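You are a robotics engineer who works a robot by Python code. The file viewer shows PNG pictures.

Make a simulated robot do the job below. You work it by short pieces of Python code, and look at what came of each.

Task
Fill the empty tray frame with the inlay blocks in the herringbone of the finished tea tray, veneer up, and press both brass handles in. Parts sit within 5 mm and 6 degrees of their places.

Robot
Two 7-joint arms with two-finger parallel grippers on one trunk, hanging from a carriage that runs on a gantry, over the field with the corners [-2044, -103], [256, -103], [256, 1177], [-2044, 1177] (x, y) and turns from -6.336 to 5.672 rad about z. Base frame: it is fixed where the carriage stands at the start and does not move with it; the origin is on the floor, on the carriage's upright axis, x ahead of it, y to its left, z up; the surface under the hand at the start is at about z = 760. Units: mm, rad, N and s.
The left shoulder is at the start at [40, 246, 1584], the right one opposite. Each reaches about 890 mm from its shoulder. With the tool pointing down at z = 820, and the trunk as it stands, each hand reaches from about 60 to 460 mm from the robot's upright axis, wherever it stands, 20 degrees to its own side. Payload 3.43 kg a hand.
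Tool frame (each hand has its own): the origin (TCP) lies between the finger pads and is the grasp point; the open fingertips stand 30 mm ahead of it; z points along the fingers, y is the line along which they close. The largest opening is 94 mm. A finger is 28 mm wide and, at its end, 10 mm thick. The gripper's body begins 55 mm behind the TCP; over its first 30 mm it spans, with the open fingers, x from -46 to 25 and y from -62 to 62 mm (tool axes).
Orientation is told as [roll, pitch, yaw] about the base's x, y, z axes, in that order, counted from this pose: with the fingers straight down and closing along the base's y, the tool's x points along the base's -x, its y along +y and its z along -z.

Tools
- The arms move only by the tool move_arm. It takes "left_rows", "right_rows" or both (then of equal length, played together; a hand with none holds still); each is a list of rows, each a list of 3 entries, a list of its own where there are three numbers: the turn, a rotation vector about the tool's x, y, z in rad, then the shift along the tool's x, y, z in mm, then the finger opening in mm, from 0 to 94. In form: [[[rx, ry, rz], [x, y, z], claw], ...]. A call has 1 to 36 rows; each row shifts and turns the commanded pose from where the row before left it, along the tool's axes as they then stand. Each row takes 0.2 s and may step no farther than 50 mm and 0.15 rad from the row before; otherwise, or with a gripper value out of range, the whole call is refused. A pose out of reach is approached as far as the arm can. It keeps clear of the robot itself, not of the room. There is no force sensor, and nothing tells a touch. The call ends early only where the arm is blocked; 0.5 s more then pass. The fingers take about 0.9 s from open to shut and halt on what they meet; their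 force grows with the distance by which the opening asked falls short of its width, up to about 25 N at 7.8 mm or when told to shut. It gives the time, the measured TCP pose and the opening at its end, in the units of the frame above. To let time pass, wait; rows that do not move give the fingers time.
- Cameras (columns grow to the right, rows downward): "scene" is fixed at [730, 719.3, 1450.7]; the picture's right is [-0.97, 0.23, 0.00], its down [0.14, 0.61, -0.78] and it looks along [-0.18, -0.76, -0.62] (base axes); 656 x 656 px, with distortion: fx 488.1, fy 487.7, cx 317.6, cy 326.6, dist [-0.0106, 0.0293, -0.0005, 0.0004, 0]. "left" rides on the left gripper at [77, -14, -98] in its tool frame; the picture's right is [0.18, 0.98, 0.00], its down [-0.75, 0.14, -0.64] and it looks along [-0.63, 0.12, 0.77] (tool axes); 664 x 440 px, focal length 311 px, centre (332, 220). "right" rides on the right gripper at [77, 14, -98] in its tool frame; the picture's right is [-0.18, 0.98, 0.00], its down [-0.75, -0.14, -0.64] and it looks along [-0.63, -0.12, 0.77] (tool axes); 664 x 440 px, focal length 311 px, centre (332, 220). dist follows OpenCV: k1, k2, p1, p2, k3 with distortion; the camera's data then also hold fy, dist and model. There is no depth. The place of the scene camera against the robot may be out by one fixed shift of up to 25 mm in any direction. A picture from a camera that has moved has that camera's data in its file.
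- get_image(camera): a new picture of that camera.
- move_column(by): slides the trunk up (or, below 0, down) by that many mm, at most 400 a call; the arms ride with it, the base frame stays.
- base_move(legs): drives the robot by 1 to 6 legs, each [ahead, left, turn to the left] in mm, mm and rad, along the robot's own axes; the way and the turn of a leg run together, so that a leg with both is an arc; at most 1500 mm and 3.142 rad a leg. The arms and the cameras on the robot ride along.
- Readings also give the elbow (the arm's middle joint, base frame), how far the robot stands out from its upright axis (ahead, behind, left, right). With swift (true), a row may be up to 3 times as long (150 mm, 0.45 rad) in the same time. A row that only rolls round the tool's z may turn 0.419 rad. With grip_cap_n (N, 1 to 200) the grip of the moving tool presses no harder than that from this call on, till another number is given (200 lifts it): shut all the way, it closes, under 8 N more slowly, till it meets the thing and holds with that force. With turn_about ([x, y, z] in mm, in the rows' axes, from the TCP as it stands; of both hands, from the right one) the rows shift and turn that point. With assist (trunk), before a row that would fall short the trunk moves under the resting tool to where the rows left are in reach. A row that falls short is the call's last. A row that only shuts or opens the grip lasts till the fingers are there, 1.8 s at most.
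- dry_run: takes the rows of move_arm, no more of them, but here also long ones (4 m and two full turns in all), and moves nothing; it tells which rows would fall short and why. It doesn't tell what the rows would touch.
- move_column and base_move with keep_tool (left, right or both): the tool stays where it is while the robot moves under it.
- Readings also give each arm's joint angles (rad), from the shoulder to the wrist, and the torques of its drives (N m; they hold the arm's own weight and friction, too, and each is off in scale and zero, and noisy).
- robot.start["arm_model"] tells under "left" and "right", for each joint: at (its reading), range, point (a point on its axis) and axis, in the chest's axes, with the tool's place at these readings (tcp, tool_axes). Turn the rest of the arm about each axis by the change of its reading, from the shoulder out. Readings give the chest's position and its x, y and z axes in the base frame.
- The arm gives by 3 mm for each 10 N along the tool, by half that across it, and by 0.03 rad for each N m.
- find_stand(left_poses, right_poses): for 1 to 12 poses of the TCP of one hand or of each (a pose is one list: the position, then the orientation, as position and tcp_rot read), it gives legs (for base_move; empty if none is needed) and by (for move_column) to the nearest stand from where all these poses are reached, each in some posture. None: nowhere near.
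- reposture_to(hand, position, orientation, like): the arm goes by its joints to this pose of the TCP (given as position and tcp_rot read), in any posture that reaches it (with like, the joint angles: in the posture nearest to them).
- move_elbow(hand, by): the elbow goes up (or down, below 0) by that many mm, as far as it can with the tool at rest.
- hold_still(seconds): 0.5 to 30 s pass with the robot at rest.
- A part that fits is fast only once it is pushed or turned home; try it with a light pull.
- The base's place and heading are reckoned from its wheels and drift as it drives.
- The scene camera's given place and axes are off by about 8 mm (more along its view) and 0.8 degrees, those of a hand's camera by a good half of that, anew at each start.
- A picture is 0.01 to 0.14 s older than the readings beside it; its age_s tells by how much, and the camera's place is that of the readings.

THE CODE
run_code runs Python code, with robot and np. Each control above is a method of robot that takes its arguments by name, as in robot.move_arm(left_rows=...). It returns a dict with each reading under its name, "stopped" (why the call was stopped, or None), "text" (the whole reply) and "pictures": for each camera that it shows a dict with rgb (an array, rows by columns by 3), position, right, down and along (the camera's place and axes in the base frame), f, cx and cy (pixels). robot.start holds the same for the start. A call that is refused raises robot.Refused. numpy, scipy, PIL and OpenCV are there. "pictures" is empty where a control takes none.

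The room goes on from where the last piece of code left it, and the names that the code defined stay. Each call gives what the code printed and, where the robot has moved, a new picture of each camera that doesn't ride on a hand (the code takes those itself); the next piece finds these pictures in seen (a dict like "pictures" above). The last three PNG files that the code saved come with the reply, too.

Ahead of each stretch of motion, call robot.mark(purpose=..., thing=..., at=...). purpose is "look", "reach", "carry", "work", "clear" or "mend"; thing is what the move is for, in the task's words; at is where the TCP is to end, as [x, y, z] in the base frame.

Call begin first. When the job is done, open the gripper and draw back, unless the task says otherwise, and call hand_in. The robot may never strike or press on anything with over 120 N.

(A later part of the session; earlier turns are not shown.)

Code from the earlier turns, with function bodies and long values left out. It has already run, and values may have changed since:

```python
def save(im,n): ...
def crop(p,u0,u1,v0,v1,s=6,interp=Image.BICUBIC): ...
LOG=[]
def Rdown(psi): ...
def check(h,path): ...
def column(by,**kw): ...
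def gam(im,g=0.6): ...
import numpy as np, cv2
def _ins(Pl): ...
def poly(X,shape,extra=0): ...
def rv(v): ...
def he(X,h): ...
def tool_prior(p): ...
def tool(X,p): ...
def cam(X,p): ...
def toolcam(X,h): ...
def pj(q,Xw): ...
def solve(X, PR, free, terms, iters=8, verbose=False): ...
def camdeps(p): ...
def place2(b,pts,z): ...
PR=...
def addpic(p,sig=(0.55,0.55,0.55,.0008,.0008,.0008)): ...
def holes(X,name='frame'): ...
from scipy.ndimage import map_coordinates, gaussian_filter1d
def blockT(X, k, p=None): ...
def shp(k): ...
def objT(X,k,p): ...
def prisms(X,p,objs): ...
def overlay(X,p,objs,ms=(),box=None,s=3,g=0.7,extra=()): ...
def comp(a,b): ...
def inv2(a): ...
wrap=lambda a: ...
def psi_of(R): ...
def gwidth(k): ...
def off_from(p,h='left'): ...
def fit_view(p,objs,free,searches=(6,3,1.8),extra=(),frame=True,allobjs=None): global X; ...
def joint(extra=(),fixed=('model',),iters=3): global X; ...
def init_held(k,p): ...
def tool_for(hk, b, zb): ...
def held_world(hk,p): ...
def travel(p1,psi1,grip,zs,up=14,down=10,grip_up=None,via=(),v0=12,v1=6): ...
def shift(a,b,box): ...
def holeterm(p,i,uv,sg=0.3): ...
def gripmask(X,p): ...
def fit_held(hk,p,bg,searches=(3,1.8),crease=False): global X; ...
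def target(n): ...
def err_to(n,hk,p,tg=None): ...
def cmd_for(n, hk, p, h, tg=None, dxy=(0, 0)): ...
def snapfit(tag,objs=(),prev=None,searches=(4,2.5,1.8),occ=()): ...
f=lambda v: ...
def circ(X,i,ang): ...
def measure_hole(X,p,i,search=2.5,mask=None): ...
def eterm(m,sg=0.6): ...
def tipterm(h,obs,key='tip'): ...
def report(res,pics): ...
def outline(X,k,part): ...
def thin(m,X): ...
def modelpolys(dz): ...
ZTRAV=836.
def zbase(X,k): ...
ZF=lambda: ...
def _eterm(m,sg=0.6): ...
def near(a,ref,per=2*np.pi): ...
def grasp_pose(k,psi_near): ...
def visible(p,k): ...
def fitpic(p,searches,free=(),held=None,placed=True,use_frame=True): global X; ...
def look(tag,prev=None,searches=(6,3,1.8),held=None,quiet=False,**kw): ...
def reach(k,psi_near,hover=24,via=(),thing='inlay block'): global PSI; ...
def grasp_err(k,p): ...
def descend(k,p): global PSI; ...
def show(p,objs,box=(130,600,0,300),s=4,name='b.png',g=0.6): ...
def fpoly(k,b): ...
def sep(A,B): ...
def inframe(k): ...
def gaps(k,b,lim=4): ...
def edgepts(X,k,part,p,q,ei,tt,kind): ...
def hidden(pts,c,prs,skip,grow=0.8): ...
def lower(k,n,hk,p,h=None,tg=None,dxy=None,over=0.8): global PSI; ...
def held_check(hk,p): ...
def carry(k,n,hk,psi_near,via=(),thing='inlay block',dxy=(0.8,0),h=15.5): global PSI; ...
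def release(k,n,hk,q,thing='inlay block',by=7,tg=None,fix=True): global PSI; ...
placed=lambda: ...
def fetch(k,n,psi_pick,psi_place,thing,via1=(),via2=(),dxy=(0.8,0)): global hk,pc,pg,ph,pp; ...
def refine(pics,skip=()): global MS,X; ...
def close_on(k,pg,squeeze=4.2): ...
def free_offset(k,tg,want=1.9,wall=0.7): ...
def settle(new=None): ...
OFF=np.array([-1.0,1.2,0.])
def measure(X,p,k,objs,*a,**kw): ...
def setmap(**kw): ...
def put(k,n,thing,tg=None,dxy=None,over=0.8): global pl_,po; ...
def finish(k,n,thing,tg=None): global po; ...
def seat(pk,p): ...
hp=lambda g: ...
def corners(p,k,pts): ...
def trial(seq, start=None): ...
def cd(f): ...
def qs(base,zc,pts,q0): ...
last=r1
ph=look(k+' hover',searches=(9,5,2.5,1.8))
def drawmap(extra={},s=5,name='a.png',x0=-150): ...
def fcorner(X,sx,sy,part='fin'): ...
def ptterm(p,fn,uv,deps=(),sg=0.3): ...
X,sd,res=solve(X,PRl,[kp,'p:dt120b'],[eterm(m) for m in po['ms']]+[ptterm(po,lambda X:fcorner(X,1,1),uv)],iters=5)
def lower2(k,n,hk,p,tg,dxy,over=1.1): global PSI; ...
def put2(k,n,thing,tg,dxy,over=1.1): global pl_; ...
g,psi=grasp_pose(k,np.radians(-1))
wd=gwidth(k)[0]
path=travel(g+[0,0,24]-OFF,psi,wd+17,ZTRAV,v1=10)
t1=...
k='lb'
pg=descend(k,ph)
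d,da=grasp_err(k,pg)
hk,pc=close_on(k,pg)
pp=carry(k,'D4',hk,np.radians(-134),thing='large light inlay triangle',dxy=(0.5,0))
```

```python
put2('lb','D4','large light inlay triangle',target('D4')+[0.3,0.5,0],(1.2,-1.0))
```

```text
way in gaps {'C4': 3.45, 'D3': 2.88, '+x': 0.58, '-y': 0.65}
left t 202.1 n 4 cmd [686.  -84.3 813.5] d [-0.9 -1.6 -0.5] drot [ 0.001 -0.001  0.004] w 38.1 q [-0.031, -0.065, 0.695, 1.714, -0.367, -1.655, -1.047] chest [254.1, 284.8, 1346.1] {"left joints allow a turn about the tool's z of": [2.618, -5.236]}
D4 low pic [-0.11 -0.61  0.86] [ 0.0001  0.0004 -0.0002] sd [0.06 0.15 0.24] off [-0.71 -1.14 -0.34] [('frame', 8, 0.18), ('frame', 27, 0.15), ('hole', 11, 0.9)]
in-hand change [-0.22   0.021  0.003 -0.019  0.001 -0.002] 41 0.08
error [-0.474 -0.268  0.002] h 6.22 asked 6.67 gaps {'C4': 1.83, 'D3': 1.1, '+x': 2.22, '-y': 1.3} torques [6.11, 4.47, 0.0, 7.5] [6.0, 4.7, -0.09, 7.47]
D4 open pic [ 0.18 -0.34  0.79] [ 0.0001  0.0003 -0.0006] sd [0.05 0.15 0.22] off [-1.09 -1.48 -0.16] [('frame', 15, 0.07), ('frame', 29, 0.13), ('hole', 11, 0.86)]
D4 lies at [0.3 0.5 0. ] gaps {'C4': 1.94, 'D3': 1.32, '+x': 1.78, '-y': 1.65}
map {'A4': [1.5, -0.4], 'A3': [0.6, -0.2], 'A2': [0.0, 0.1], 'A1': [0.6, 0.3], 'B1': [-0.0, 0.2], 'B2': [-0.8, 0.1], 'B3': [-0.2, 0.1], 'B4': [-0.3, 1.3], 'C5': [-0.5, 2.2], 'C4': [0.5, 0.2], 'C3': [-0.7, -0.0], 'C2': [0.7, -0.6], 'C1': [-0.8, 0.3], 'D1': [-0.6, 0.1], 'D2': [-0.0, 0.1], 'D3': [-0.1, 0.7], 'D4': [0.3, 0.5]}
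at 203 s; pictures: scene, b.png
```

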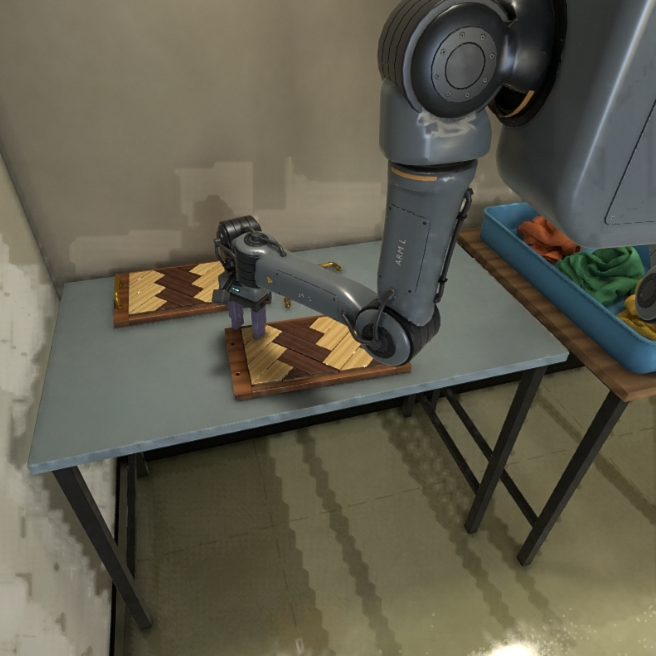

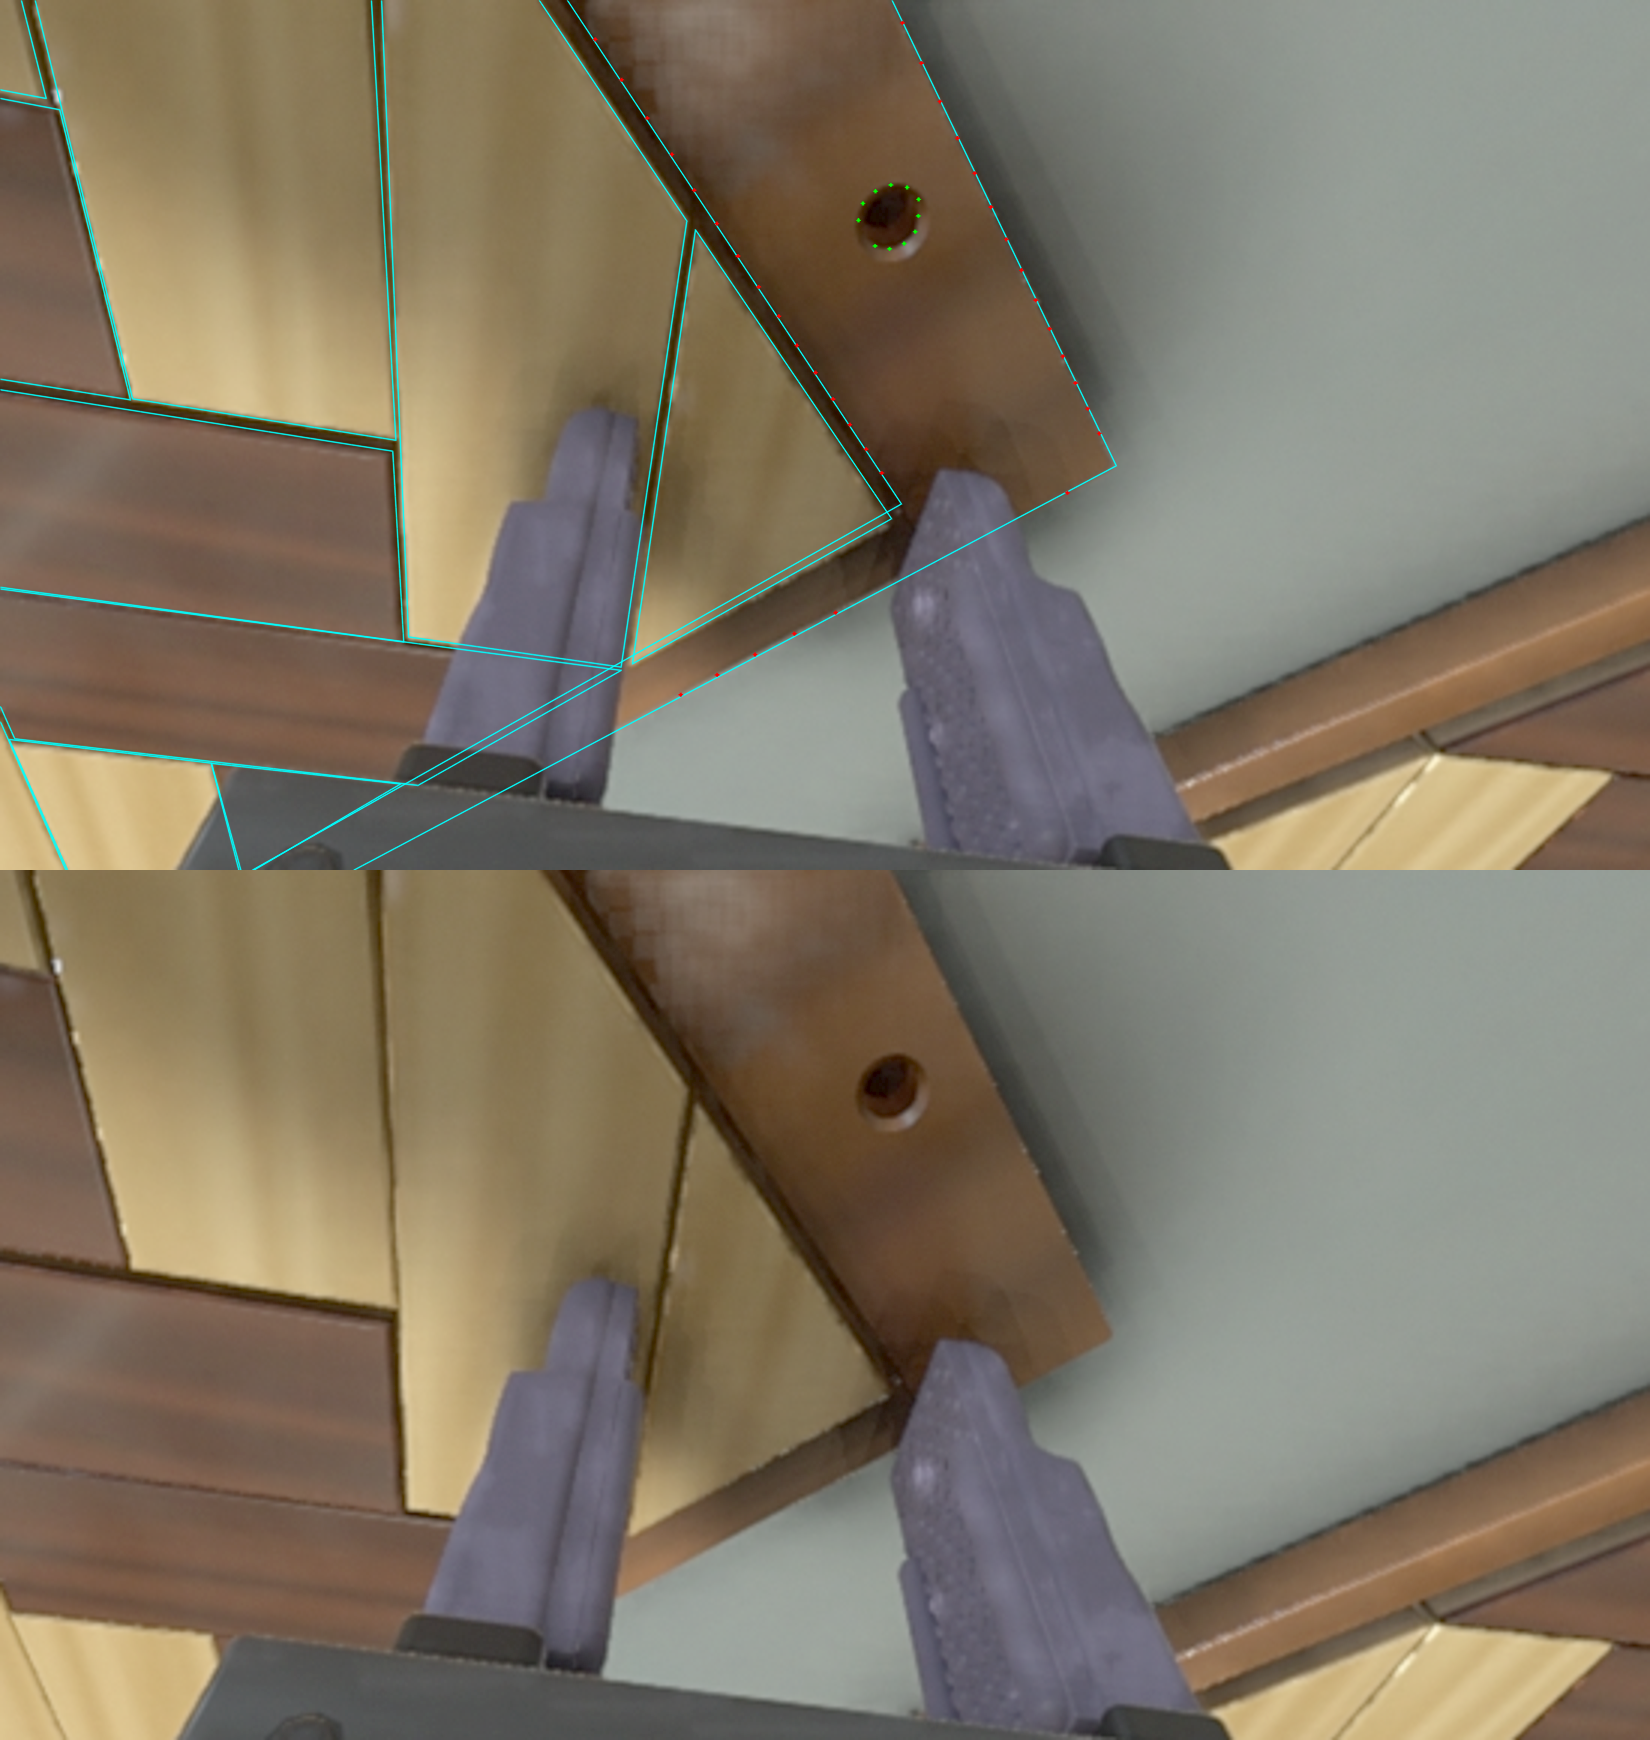

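```python
HP={'H1':np.array([[485,-212,765],[578,-212,765],[485,-170,765],[578,-170,765.]]),'H2':np.array([[420,-335,765],[512,-318,765],[418,-297,765],[506,-278,765.]])}
for p in LOG:
    if p['cam']=='scene': continue
    try: q=cam(X,p)
    except Exception as e: print(p['idx'],'ERR',e); continue
    out=[]
    for hn,P in HP.items():
        dep=(P-q['position'])@q['along']
        if dep.min()<30: continue
        uv=pj(q,P); ins=(uv[:,0]>0)&(uv[:,0]<664)&(uv[:,1]>0)&(uv[:,1]<440)
        body=(uv[:,1]>255+(uv[:,0]-170)*0.12)&(uv[:,0]>150-(uv[:,1]-255)*0.45)&(uv[:,0]<570+(uv[:,1]-300)*0.6)
        if (ins&~body).sum()>=3: out.append((hn,int((ins&~body).sum()),int(dep.mean()),uv.mean(0).round().tolist()))
    if out: print(p['idx'],p['cam'],p['tag'],out)
```

```text
2 right start [('H1', 4, 381, [339.0, 94.0]), ('H2', 4, 352, [227.0, 53.0])]
4 left stand [('H2', 4, 384, [341.0, 39.0])]
29 left dsa grasp [('H2', 3, 318, [72.0, 389.0])]
30 left dsa closed [('H2', 3, 317, [72.0, 389.0])]
66 left dt120a hover [('H1', 3, 299, [111.0, 333.0])]
67 left dt120a grasp [('H1', 3, 281, [95.0, 357.0])]
68 left dt120a closed [('H1', 3, 281, [94.0, 358.0])]
69 left C4 hover [('H1', 4, 190, [115.0, 181.0])]
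70 left C4 low [('H1', 3, 184, [112.0, 192.0])]
71 left C4 open [('H1', 3, 184, [112.0, 192.0])]
75 left C3 hover [('H1', 3, 204, [64.0, 207.0])]
96 left lt120a hover [('H1', 3, 308, [654.0, 345.0])]
at 203 s; pictures: none, as the robot has not moved
```

```python
print([(p['idx'],p['cam'][0],p['tag']) for p in LOG])
def sheet(items,name,s=1):
    ims=[gam(LOG[i]['rgb'],0.7) for i in items]
    while len(ims)%3: ims.append(np.zeros_like(ims[0]))
    for im,i in zip(ims,items): cv2.putText(im,str(i),(5,20),0,0.7,(255,255,0),2)
    save(np.vstack([np.hstack(ims[j:j+3]) for j in range(0,len(ims),3)]),name)
sheet([2,4,29,66,69,70,75,96,63],'a.png')
```

```text
[(0, 's', 'start'), (1, 'l', 'start'), (2, 'r', 'start'), (3, 's', 'stand'), (4, 'l', 'stand'), (5, 'r', 'stand'), (6, 'l', 'over A4 high'), (7, 's', ''), (8, 'l', 'over A4 low'), (9, 'l', 'db grasp'), (10, 'l', 'db closed'), (11, 'l', 'A4 hover'), (12, 'l', 'A4 hover 2'), (13, 'l', 'A4 low'), (14, 'l', 'A4 in'), (15, 'l', 'A4 open'), (16, 'l', 'dt80b hover'), (17, 'l', 'dt80b grasp'), (18, 'l', 'dt80b closed'), (19, 'l', 'A3 hover'), (20, 'l', 'A3 low'), (21, 'l', 'A3 open'), (22, 'l', 'dt80a hover'), (23, 'l', 'dt80a grasp'), (24, 'l', 'dt80a closed'), (25, 'l', 'A2 hover'), (26, 'l', 'A2 low'), (27, 'l', 'A2 open'), (28, 'l', 'dsa hover'), (29, 'l', 'dsa grasp'), (30, 'l', 'dsa closed'), (31, 'l', 'A1 hover'), (32, 'l', 'A1 low'), (33, 'l', 'A1 open'), (34, 'l', 'lt80b hover'), (35, 'l', 'lt80b grasp'), (36, 'l', 'lt80b closed'), (37, 'l', 'B1 hover'), (38, 'l', 'B1 low'), (39, 'l', 'B1 open'), (40, 's', ''), (41, 'l', 'lfa hover'), (42, 'l', 'lfa grasp'), (43, 'l', 'lfa closed'), (44, 'l', 'B2 hover'), (45, 'l', 'B2 low'), (46, 'l', 'B2 open'), (47, 'l', 'lfb hover'), (48, 'l', 'lfb grasp'), (49, 'l', 'lfb closed'),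 (50, 'l', 'B3 hover'), (51, 'l', 'B3 low'), (52, 'l', 'B3 open'), (53, 'l', 'lt80c hover'), (54, 'l', 'lt80c grasp'), (55, 'l', 'lt80c closed'), (56, 'l', 'B4 hover'), (57, 'l', 'B4 low'), (58, 'l', 'B4 open'), (59, 'l', 'dsc hover'), (60, 'l', 'dsc grasp'), (61, 'l', 'dsc closed'), (62, 'l', 'C5 hover'), (63, 'l', 'C5 low'), (64, 'l', 'C5 open'), (65, 's', ''), (66, 'l', 'dt120a hover'), (67, 'l', 'dt120a grasp'), (68, 'l', 'dt120a closed'), (69, 'l', 'C4 hover'), (70, 'l', 'C4 low'), (71, 'l', 'C4 open'), (72, 'l', 'df hover'), (73, 'l', 'df grasp'), (74, 'l', 'df closed'), (75, 'l', 'C3 hover'), (76, 'l', 'C3 low'), (77, 'l', 'C3 open'), (78, 'l', 'dt120b hover'), (79, 'l', 'dt120b grasp'), (80, 'l', 'dt120b closed'), (81, 'l', 'C2 hover'), (82, 'l', 'C2 low'), (83, 'l', 'C2 open'), (84, 'l', 'dsb hover'), (85, 'l', 'dsb grasp'), (86, 'l', 'dsb closed'), (87, 'l', 'C1 hover'), (88, 'l', 'C1 low'), (89, 'l', 'C1 open'), (90, 'l', 'lt80a hover'), (91, 'l', 'lt80a grasp'), (92, 'l', 'lt80a closed'), (93, 'l', 'D1 hover'), (94, 'l', 'D1 low'), (95, 'l', 'D1 open'), (96, 'l', 'lt120a hover'), (97, 'l', 'lt120a grasp'), (98, 'l', 'lt120a closed'), (99, 'l', 'D2 hover'), (100, 'l', 'D2 low'), (101, 'l', 'D2 open'), (102, 'l', 'lt120b hover'), (103, 'l', 'lt120b grasp'), (104, 'l', 'lt120b closed'), (105, 'l', 'D3 hover'), (106, 'l', 'D3 low'), (107, 'l', 'D3 open'), (108, 'l', 'lb hover'), (109, 'l', 'lb grasp'), (110, 'l', 'lb closed'), (111, 'l', 'D4 hover'), (112, 'l', 'D4 low'), (113, 'l', 'D4 open')]
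at 203 s; pictures: a.png
```

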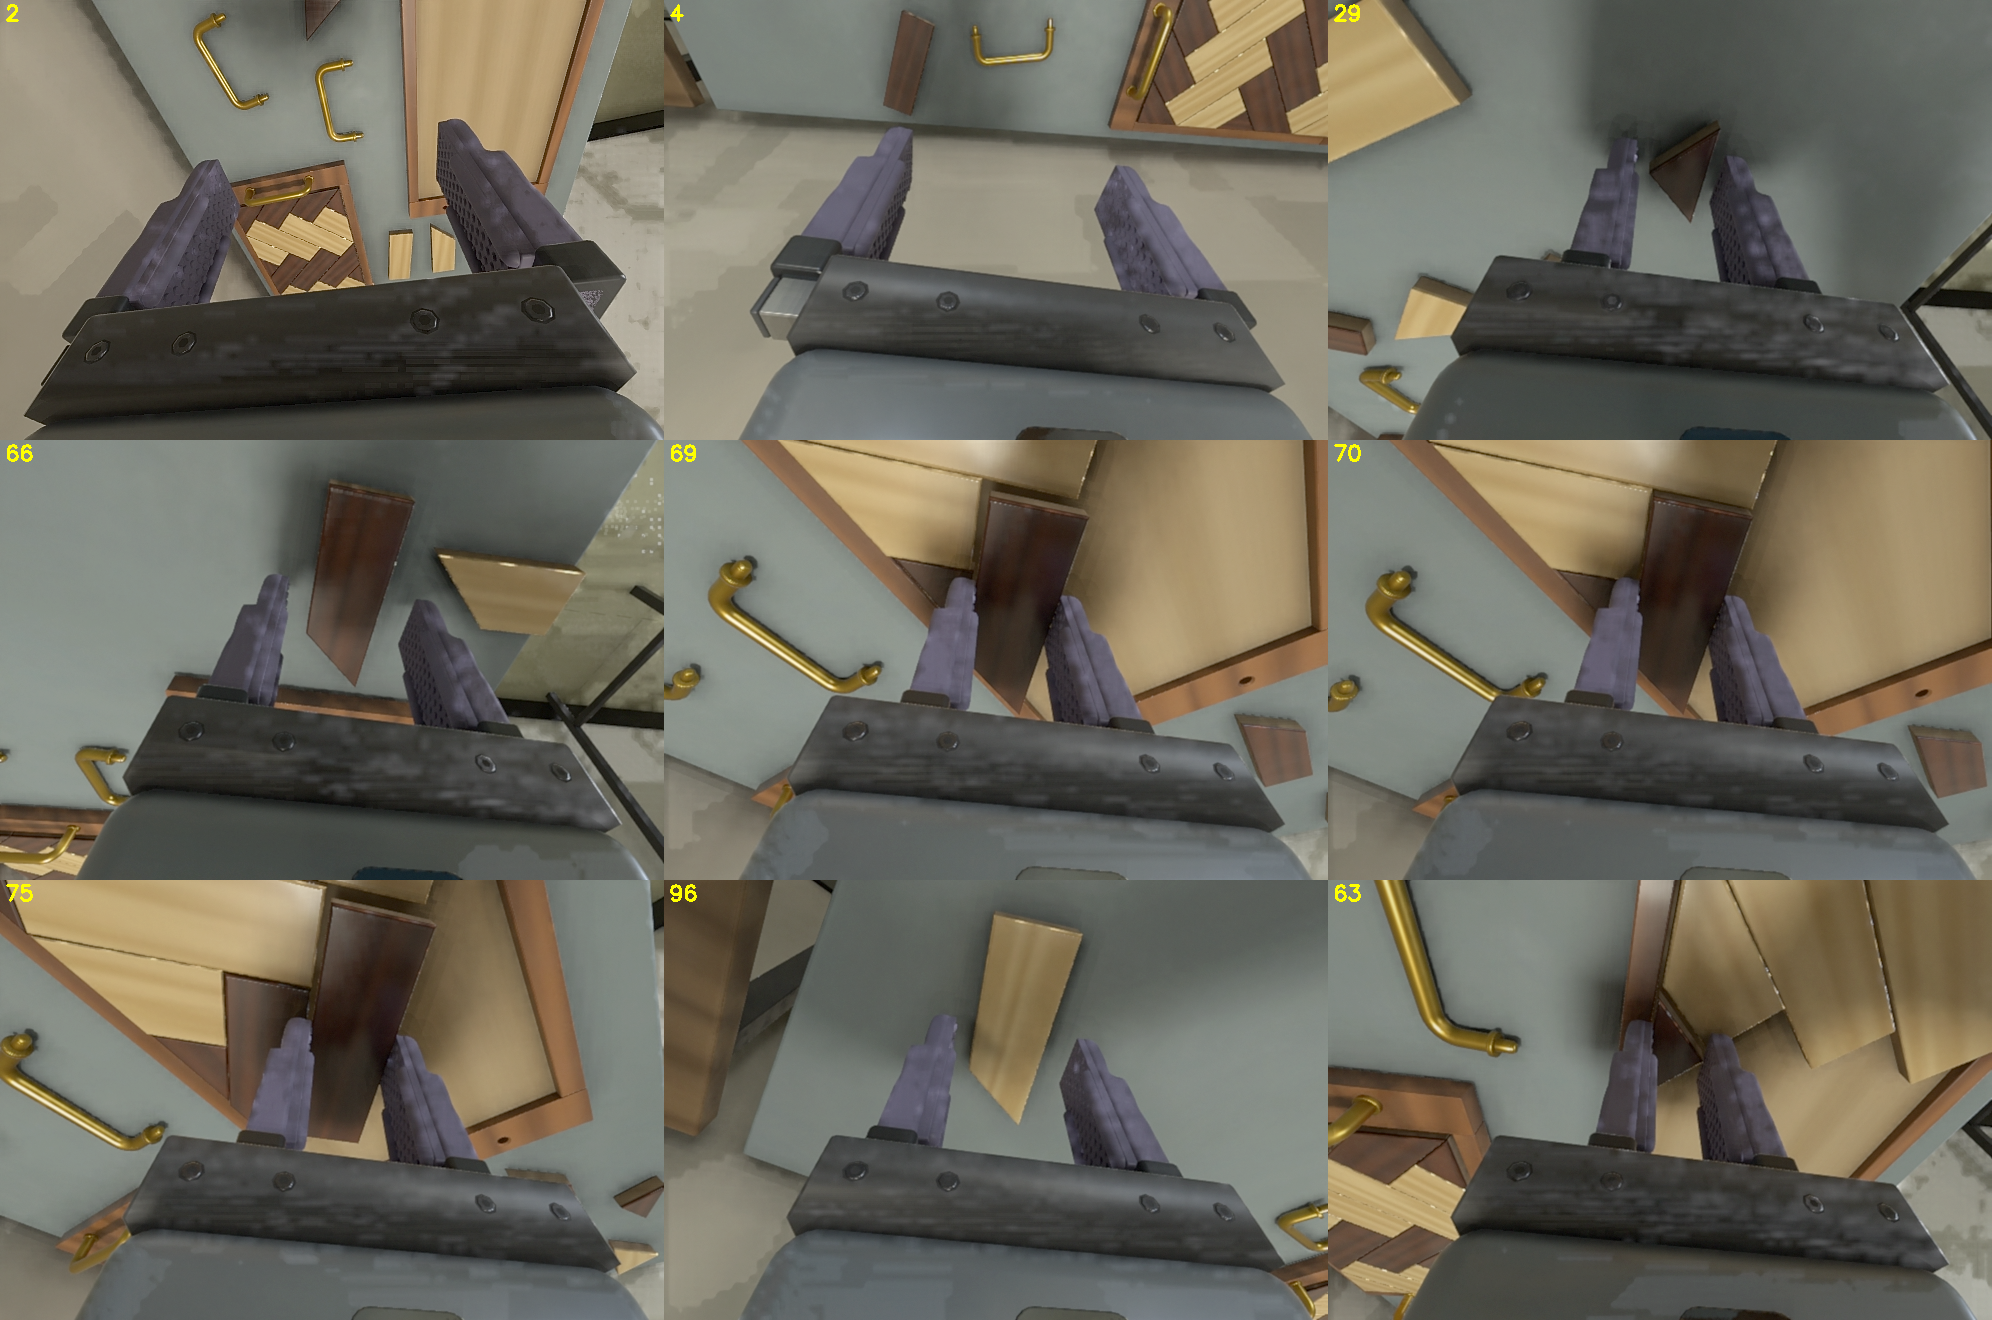

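```python
sheet([8,9,11,50,56,57,62,6,72],'a.png')
def orth(p,x0,x1,y0,y1,z,s=6,g=0.7):
    xs,ys=np.meshgrid(np.arange(x0,x1,1/s),np.arange(y1,y0,-1/s)); q=cam(X,p)
    uv=pj(q,np.c_[xs.ravel(),ys.ravel(),np.full(xs.size,z)]).reshape(*xs.shape,2).astype(np.float32)-0.5
    im=gam(cv2.remap(p['rgb'],uv[...,0],uv[...,1],cv2.INTER_CUBIC),g).copy()
    for x in range(int(np.ceil(x0/10))*10,int(x1),10): cv2.line(im,(int((x-x0)*s),0),(int((x-x0)*s),10),(0,255,255),1); cv2.putText(im,str(x),(int((x-x0)*s)-12,22),0,0.4,(0,255,255),1)
    for y in range(int(np.ceil(y0/10))*10,int(y1),10): cv2.line(im,(0,int((y1-y)*s)),(10,int((y1-y)*s)),(0,255,255),1); cv2.putText(im,str(y),(12,int((y1-y)*s)+4),0,0.4,(0,255,255),1)
    return im
save(np.vstack([np.hstack([orth(LOG[i],470,610,-230,-150,765.5,7) for i in r]) for r in ((69,62),(56,9))]),'b.png')
```

```text
at 203 s; pictures: a.png, b.png
```

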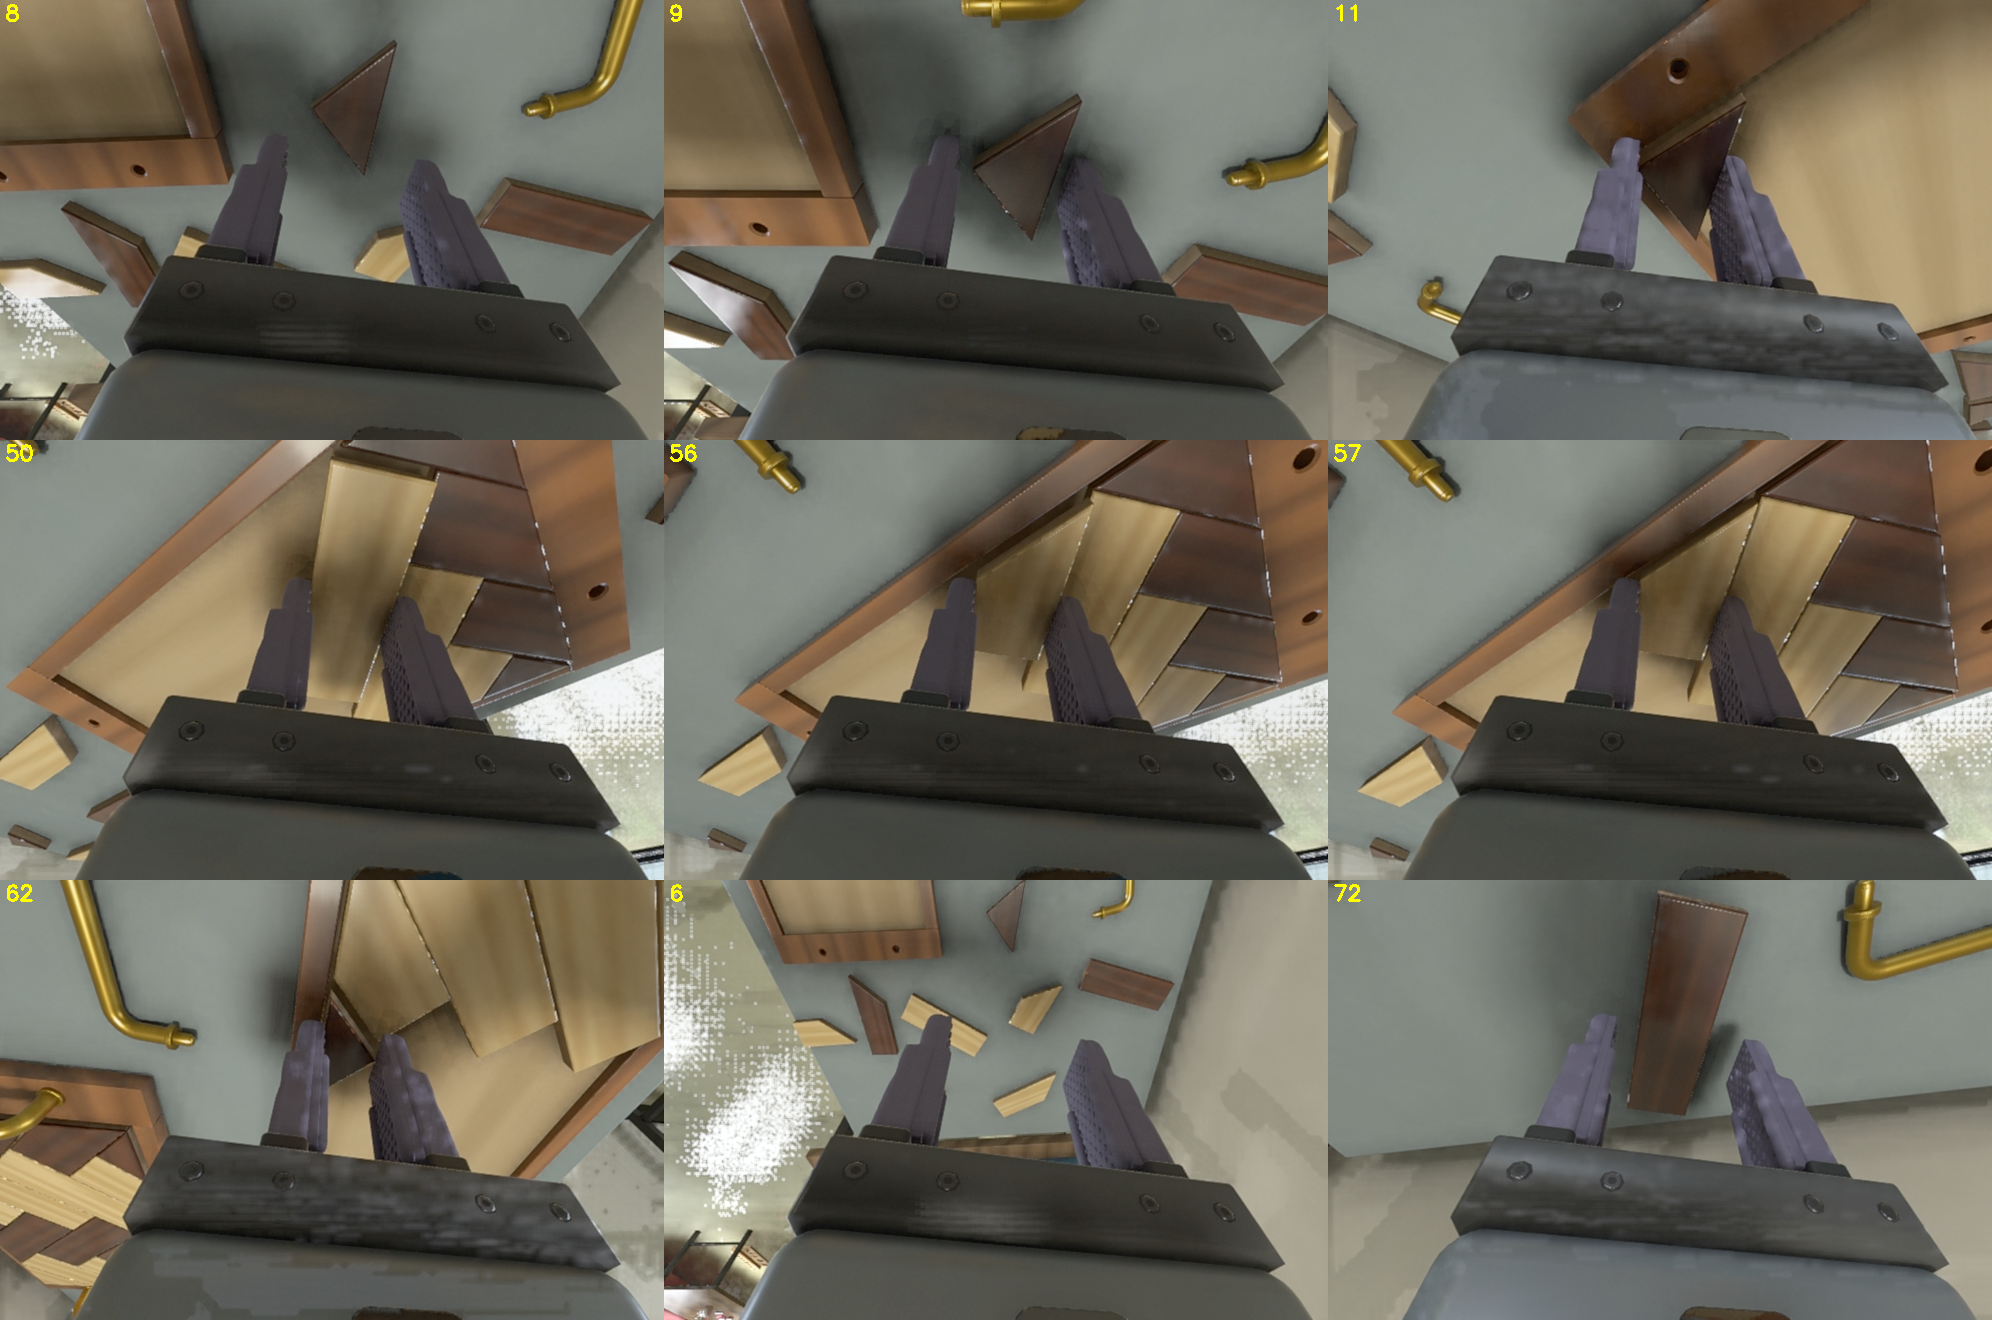

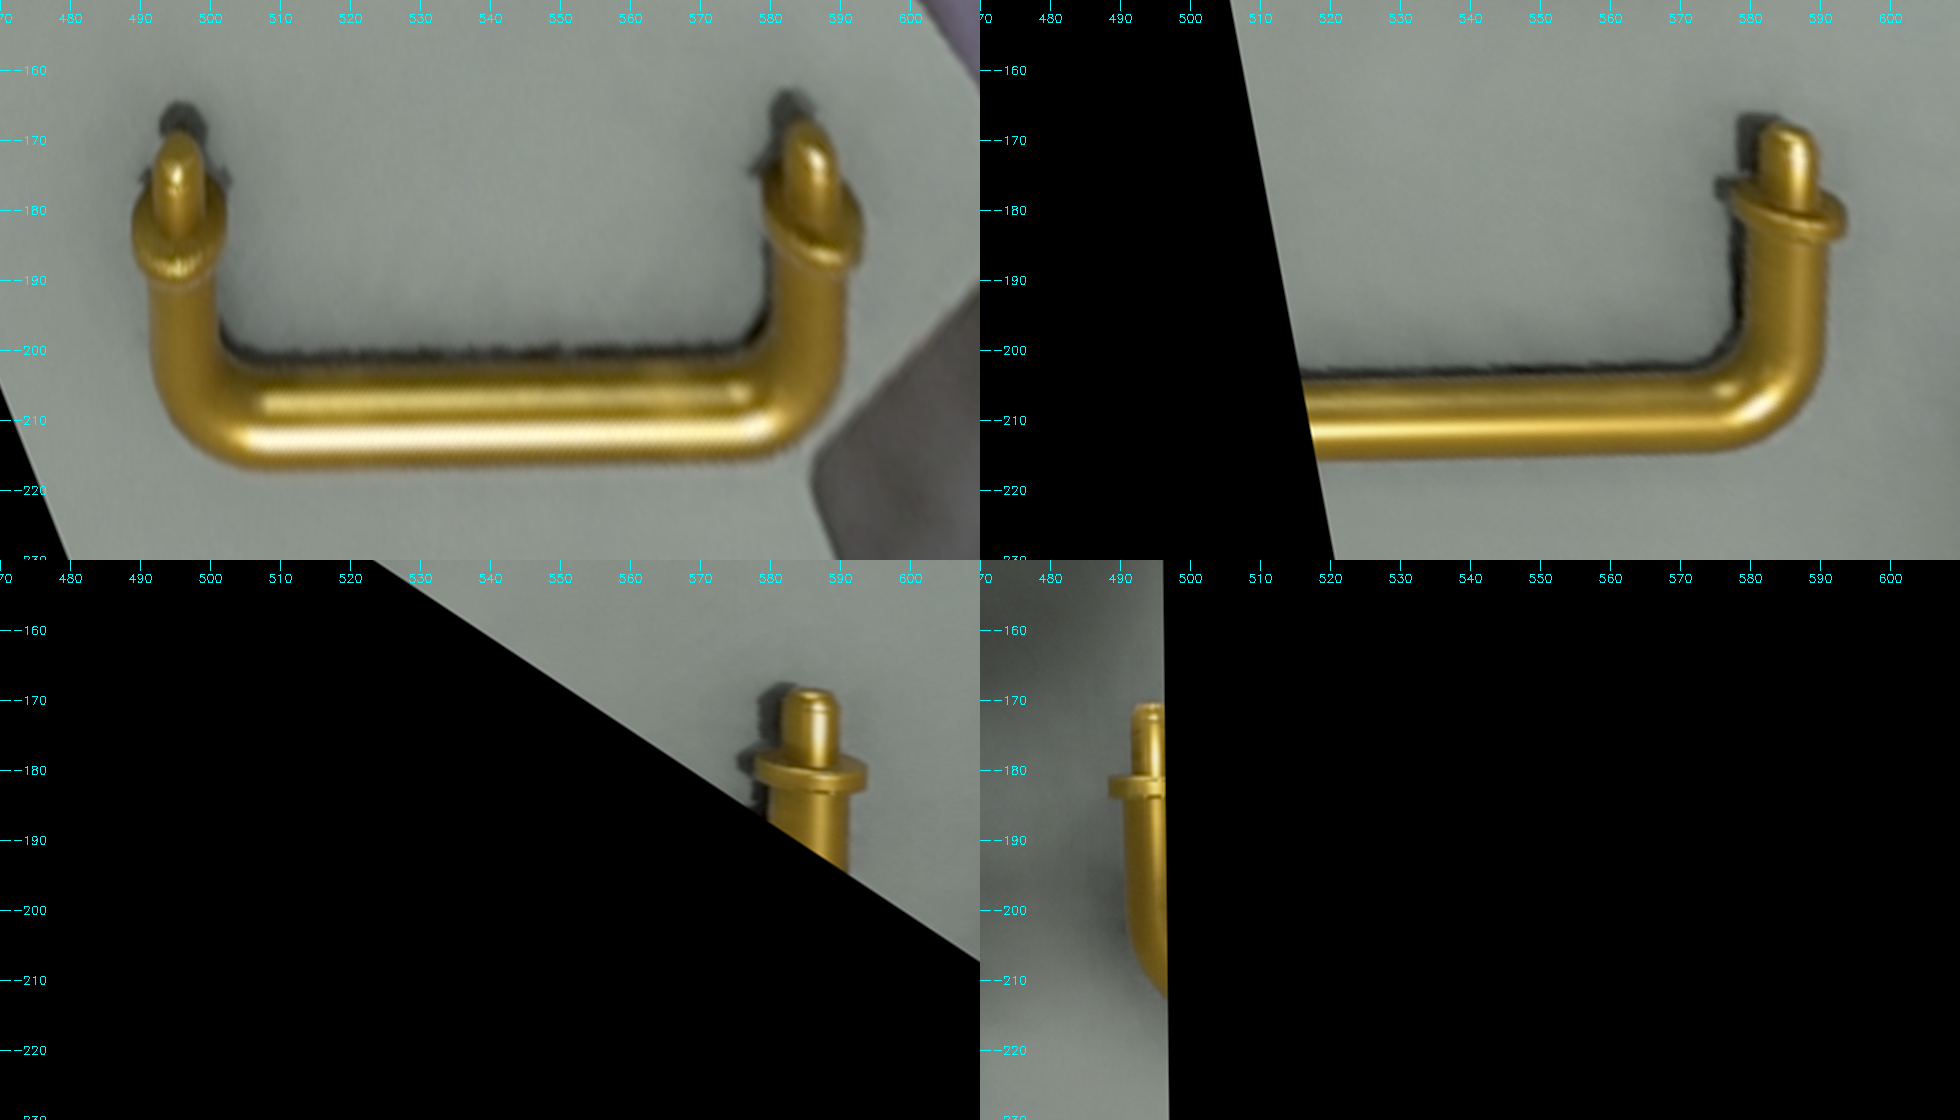

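```python
X['hp']=np.array([45,29.5,5,10.5,7,3,3.7,11.]); PR['hp']=(X['hp'].copy(),np.array([.1,2,.5,2,.7,.7,.5,1.5]))   # L,hb,r,Rb,rc,tc,rp,lp
def cyl(rho,z,r,z0,z1,ch=0.3):
    a=rho-r+ch; b=np.abs(z-(z0+z1)/2)-(z1-z0)/2+ch
    return np.hypot(np.maximum(a,0),np.maximum(b,0))+np.minimum(np.maximum(a,b),0)-ch
def hsdf(P,hp,parts=False):
    L,hb,r,Rb,rc,tc,rp,lp=hp; a=np.abs(P[...,0]); y=P[...,1]; z=P[...,2]
    qx=a-(L-Rb); qz=Rb-z; d2=np.hypot(np.maximum(qx,0),np.maximum(qz,0))+np.minimum(np.maximum(qx,qz),0)-Rb
    tube=np.maximum(np.hypot(d2,y)-r,z-hb+1); rho=np.hypot(a-L,y)
    col=cyl(rho,z,rc,hb-tc,hb); peg=np.maximum(cyl(rho,z,rp,hb-1,hb+lp),(rho-rp+z-hb-lp+1.1)/np.sqrt(2))
    return np.stack([tube,col,peg]) if parts else np.minimum(tube,np.minimum(col,peg))
def lying(X,k):
    L,hb,r,Rb,rc,tc,rp,lp=X['hp']; e=(rc-r)/(hb-tc); b=X[k]; ex=np.array([np.cos(b[2]),np.sin(b[2]),0]); ez=np.array([-np.sin(b[2])*np.cos(e),np.cos(b[2])*np.cos(e),np.sin(e)])
    return np.array([b[0],b[1],X['zt'][0]+r]),np.c_[ex,np.cross(ez,ex),ez]
def hrings(hp):
    L,hb,r,Rb,rc,tc,rp,lp=hp; an=np.linspace(0,2*np.pi,32,endpoint=False); c,s=np.cos(an),np.sin(an); G=[]
    ring=lambda p,u,r_:np.array(p)+r_*(np.outer(c,u)+np.outer(s,[0,1,0]))
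    for sg in(1,-1):
        rs=[ring([0,0,0],[0,0,-1],r)]+[ring([sg*(L-Rb+Rb*np.sin(t)),0,Rb-Rb*np.cos(t)],[sg*np.sin(t),0,-np.cos(t)],r) for t in np.linspace(0,np.pi/2,10)]+[ring([sg*L,0,hb-tc],[sg,0,0],r)]
        G+=[np.vstack(x) for x in zip(rs[:-1],rs[1:])]
        G.append(np.vstack([ring([sg*L,0,z],[1,0,0],rc) for z in(hb-tc,hb)]))
        G.append(np.vstack([ring([sg*L,0,z],[1,0,0],r_) for z,r_ in((hb,rp),(hb+lp-1.1,rp),(hb+lp,rp-1.1))]))
    return G
def hcontour(q,t,R,S=4,step=4):
    m=np.zeros((440*S,664*S),np.uint8)
    for g in hrings(X['hp']):
        W=g@R.T+t
        if ((W-q['position'])@q['along']).min()<20: continue
        cv2.fillConvexPoly(m,cv2.convexHull(np.round((pj(q,W)*S-0.5)*16).astype(np.int32)),255,cv2.LINE_8,4)
    cs,_=cv2.findContours(m,cv2.RETR_LIST,cv2.CHAIN_APPROX_NONE); U_=[];N_=[]
    for c in cs:
        c=c[:,0].astype(float)
        if len(c)<40: continue
        cs_=gaussian_filter1d(c,4,axis=0,mode='wrap'); tg=np.roll(cs_,-2,0)-np.roll(cs_,2,0); n=np.c_[-tg[:,1],tg[:,0]]; n/=np.linalg.norm(n,axis=1)[:,None]+1e-9
        U_.append((cs_[::step*S]+.5)/S); N_.append(n[::step*S])
    if not U_: return np.zeros((0,2)),np.zeros((0,2)),m
    U_=np.vstack(U_);N_=np.vstack(N_); ok=(U_[:,0]>4)&(U_[:,0]<660)&(U_[:,1]>4)&(U_[:,1]<436); U_,N_=U_[ok],N_[ok]
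    ii=np.round((U_+N_*0.8)*S).astype(int); N_[m[ii[:,1],ii[:,0]]>0]*=-1
    return U_,N_,m
def yellow(p):
    f=p['rgb'].astype(float); return (f[...,0]*0.6+f[...,1]*0.4-f[...,2])
def rays(q,uv): d=q['along']+np.outer((uv[:,0]-q['cx'])/q['f'],q['right'])+np.outer((uv[:,1]-q['cy'])/q['f'],q['down']); return d/np.linalg.norm(d,axis=1)[:,None]
def hmeasure(p,pose,search=4,mask=None,mode='yellow',step=4,thr=3.5):
    q=cam(X,p); t,R=pose(X); U_,N_,_=hcontour(q,t,R,step=step)
    if mask is not None and len(U_):
        ok=np.ones(len(U_),bool)
        for o in(-2,0,2.5): i=np.clip(np.round(U_+N_*o-.5).astype(int),0,[663,439]); ok&=mask[i[:,1],i[:,0]]==0
        U_,N_=U_[ok],N_[ok]
    if len(U_)<3: return None
    s=np.arange(-search-1,search+1.01,.25); T_=np.c_[-N_[:,1],N_[:,0]]
    prof=lambda im:gaussian_filter1d(np.mean([map_coordinates(im,[(U_[:,1:]+N_[:,1:]*s+T_[:,1:]*o-.5),(U_[:,:1]+N_[:,:1]*s+T_[:,:1]*o-.5)],order=1,mode='nearest') for o in(-1,0,1)],0),2,axis=1,order=1)*4
    G=-prof(yellow(p)) if mode=='yellow' else np.sqrt(sum(prof(p['rgb'][...,c].astype(float))**2 for c in range(3)))
    G2=G[:,4:-4]; j=G2.argmax(1)+4; ar=np.arange(len(j)); a,b,c=G[ar,j-1],G[ar,j],G[ar,j+1]
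    ok=(b>thr)&(b>=a)&(b>=c); off=s[j]+.25*np.clip(.5*(a-c)/(a-2*b+c-1e-9),-.5,.5)
    uv=(U_+N_*off[:,None])[ok]; U0=U_[ok]
    if len(uv)<3: return None
    d=rays(q,U0); dc=np.linalg.norm(t-q['position']); ts=np.arange(dc-70,dc+70,.5); D=hsdf(((q['position']+d[:,None]*ts[None,:,None])-t)@R,X['hp']); tt=ts[D.argmin(1)]
    return dict(p=p,uv=uv,tt=tt,pose=pose,P=((q['position']+d*tt[:,None])-t)@R)
def hterm(m,deps,sg=0.6):
    ds=np.arange(-4,4.01,.5)
    def fn(X):
        q=cam(X,m['p']); t,R=m['pose'](X); d=rays(q,m['uv']); t0=((m['P']@R.T+t-q['position'])*d).sum(1)
        return hsdf(((q['position']+d[:,None]*(t0[:,None]+ds)[...,None])-t)@R,X['hp']).min(1)*q['f']/t0-X['hbias'][0]
    return (camdeps(m['p'])+['hp','hbias']+list(deps),fn,sg)
X['hbias']=np.array([0.]); PR['hbias']=(np.zeros(1),np.array([.3]))
def hshow(p,pose,m=None,s=4,pad=25,g=0.7,box=None,extra=()):
    q=cam(X,p); U_,N_,mk=hcontour(q,*pose(X),step=1)
    u0,u1,v0,v1=box or (max(0,int(U_[:,0].min())-pad),min(664,int(U_[:,0].max())+pad),max(0,int(U_[:,1].min())-pad),min(440,int(U_[:,1].max())+pad))
    im=gam(crop(p,u0,u1,v0,v1,s),g).copy()
    for u in U_[::2]: cv2.circle(im,tuple(np.round((u-[u0,v0])*s-.5).astype(int).tolist()),0,(0,255,255),1)
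    if m is not None:
        for u in m['uv']: cv2.circle(im,tuple(np.round((u-[u0,v0])*s-.5).astype(int).tolist()),2,(255,0,0),-1)
    for P3 in extra: cv2.polylines(im,[np.round(((pj(q,P3)-[u0,v0])*s-.5)*16).astype(np.int32)],False,(0,255,0),1,cv2.LINE_AA,4)
    return im
def tile(ims,W=1990):
    rows=[];cur=[]
    for im in ims:
        if cur and sum(i.shape[1] for i in cur)+im.shape[1]>W: rows.append(cur);cur=[]
        cur.append(im[:,:W])
    rows.append(cur); out=[]
    for r in rows:
        h=max(i.shape[0] for i in r); x=np.hstack([np.pad(i,((0,h-i.shape[0]),(0,0),(0,0))) for i in r]); out.append(np.pad(x,((0,0),(0,W-x.shape[1]),(0,0))))
    return np.vstack(out)
q=cam(X,LOG[69]); P=np.array([[540,-209,765.]]); print(pj(q,P),rays(q,pj(q,P))[0]-(P[0]-q['position'])/np.linalg.norm(P[0]-q['position']),q['cx'],q['cy'])
save(np.vstack([np.hstack([orth(LOG[i],400,540,-360,-260,765.5,7) for i in r]) for r in ((8,72),(4,2))]),'b.png')
```

```text
[[119.1551879  210.08156565]] [-0.00167025  0.00005557 -0.00033856] 332.0 220.0
at 203 s; pictures: b.png
```

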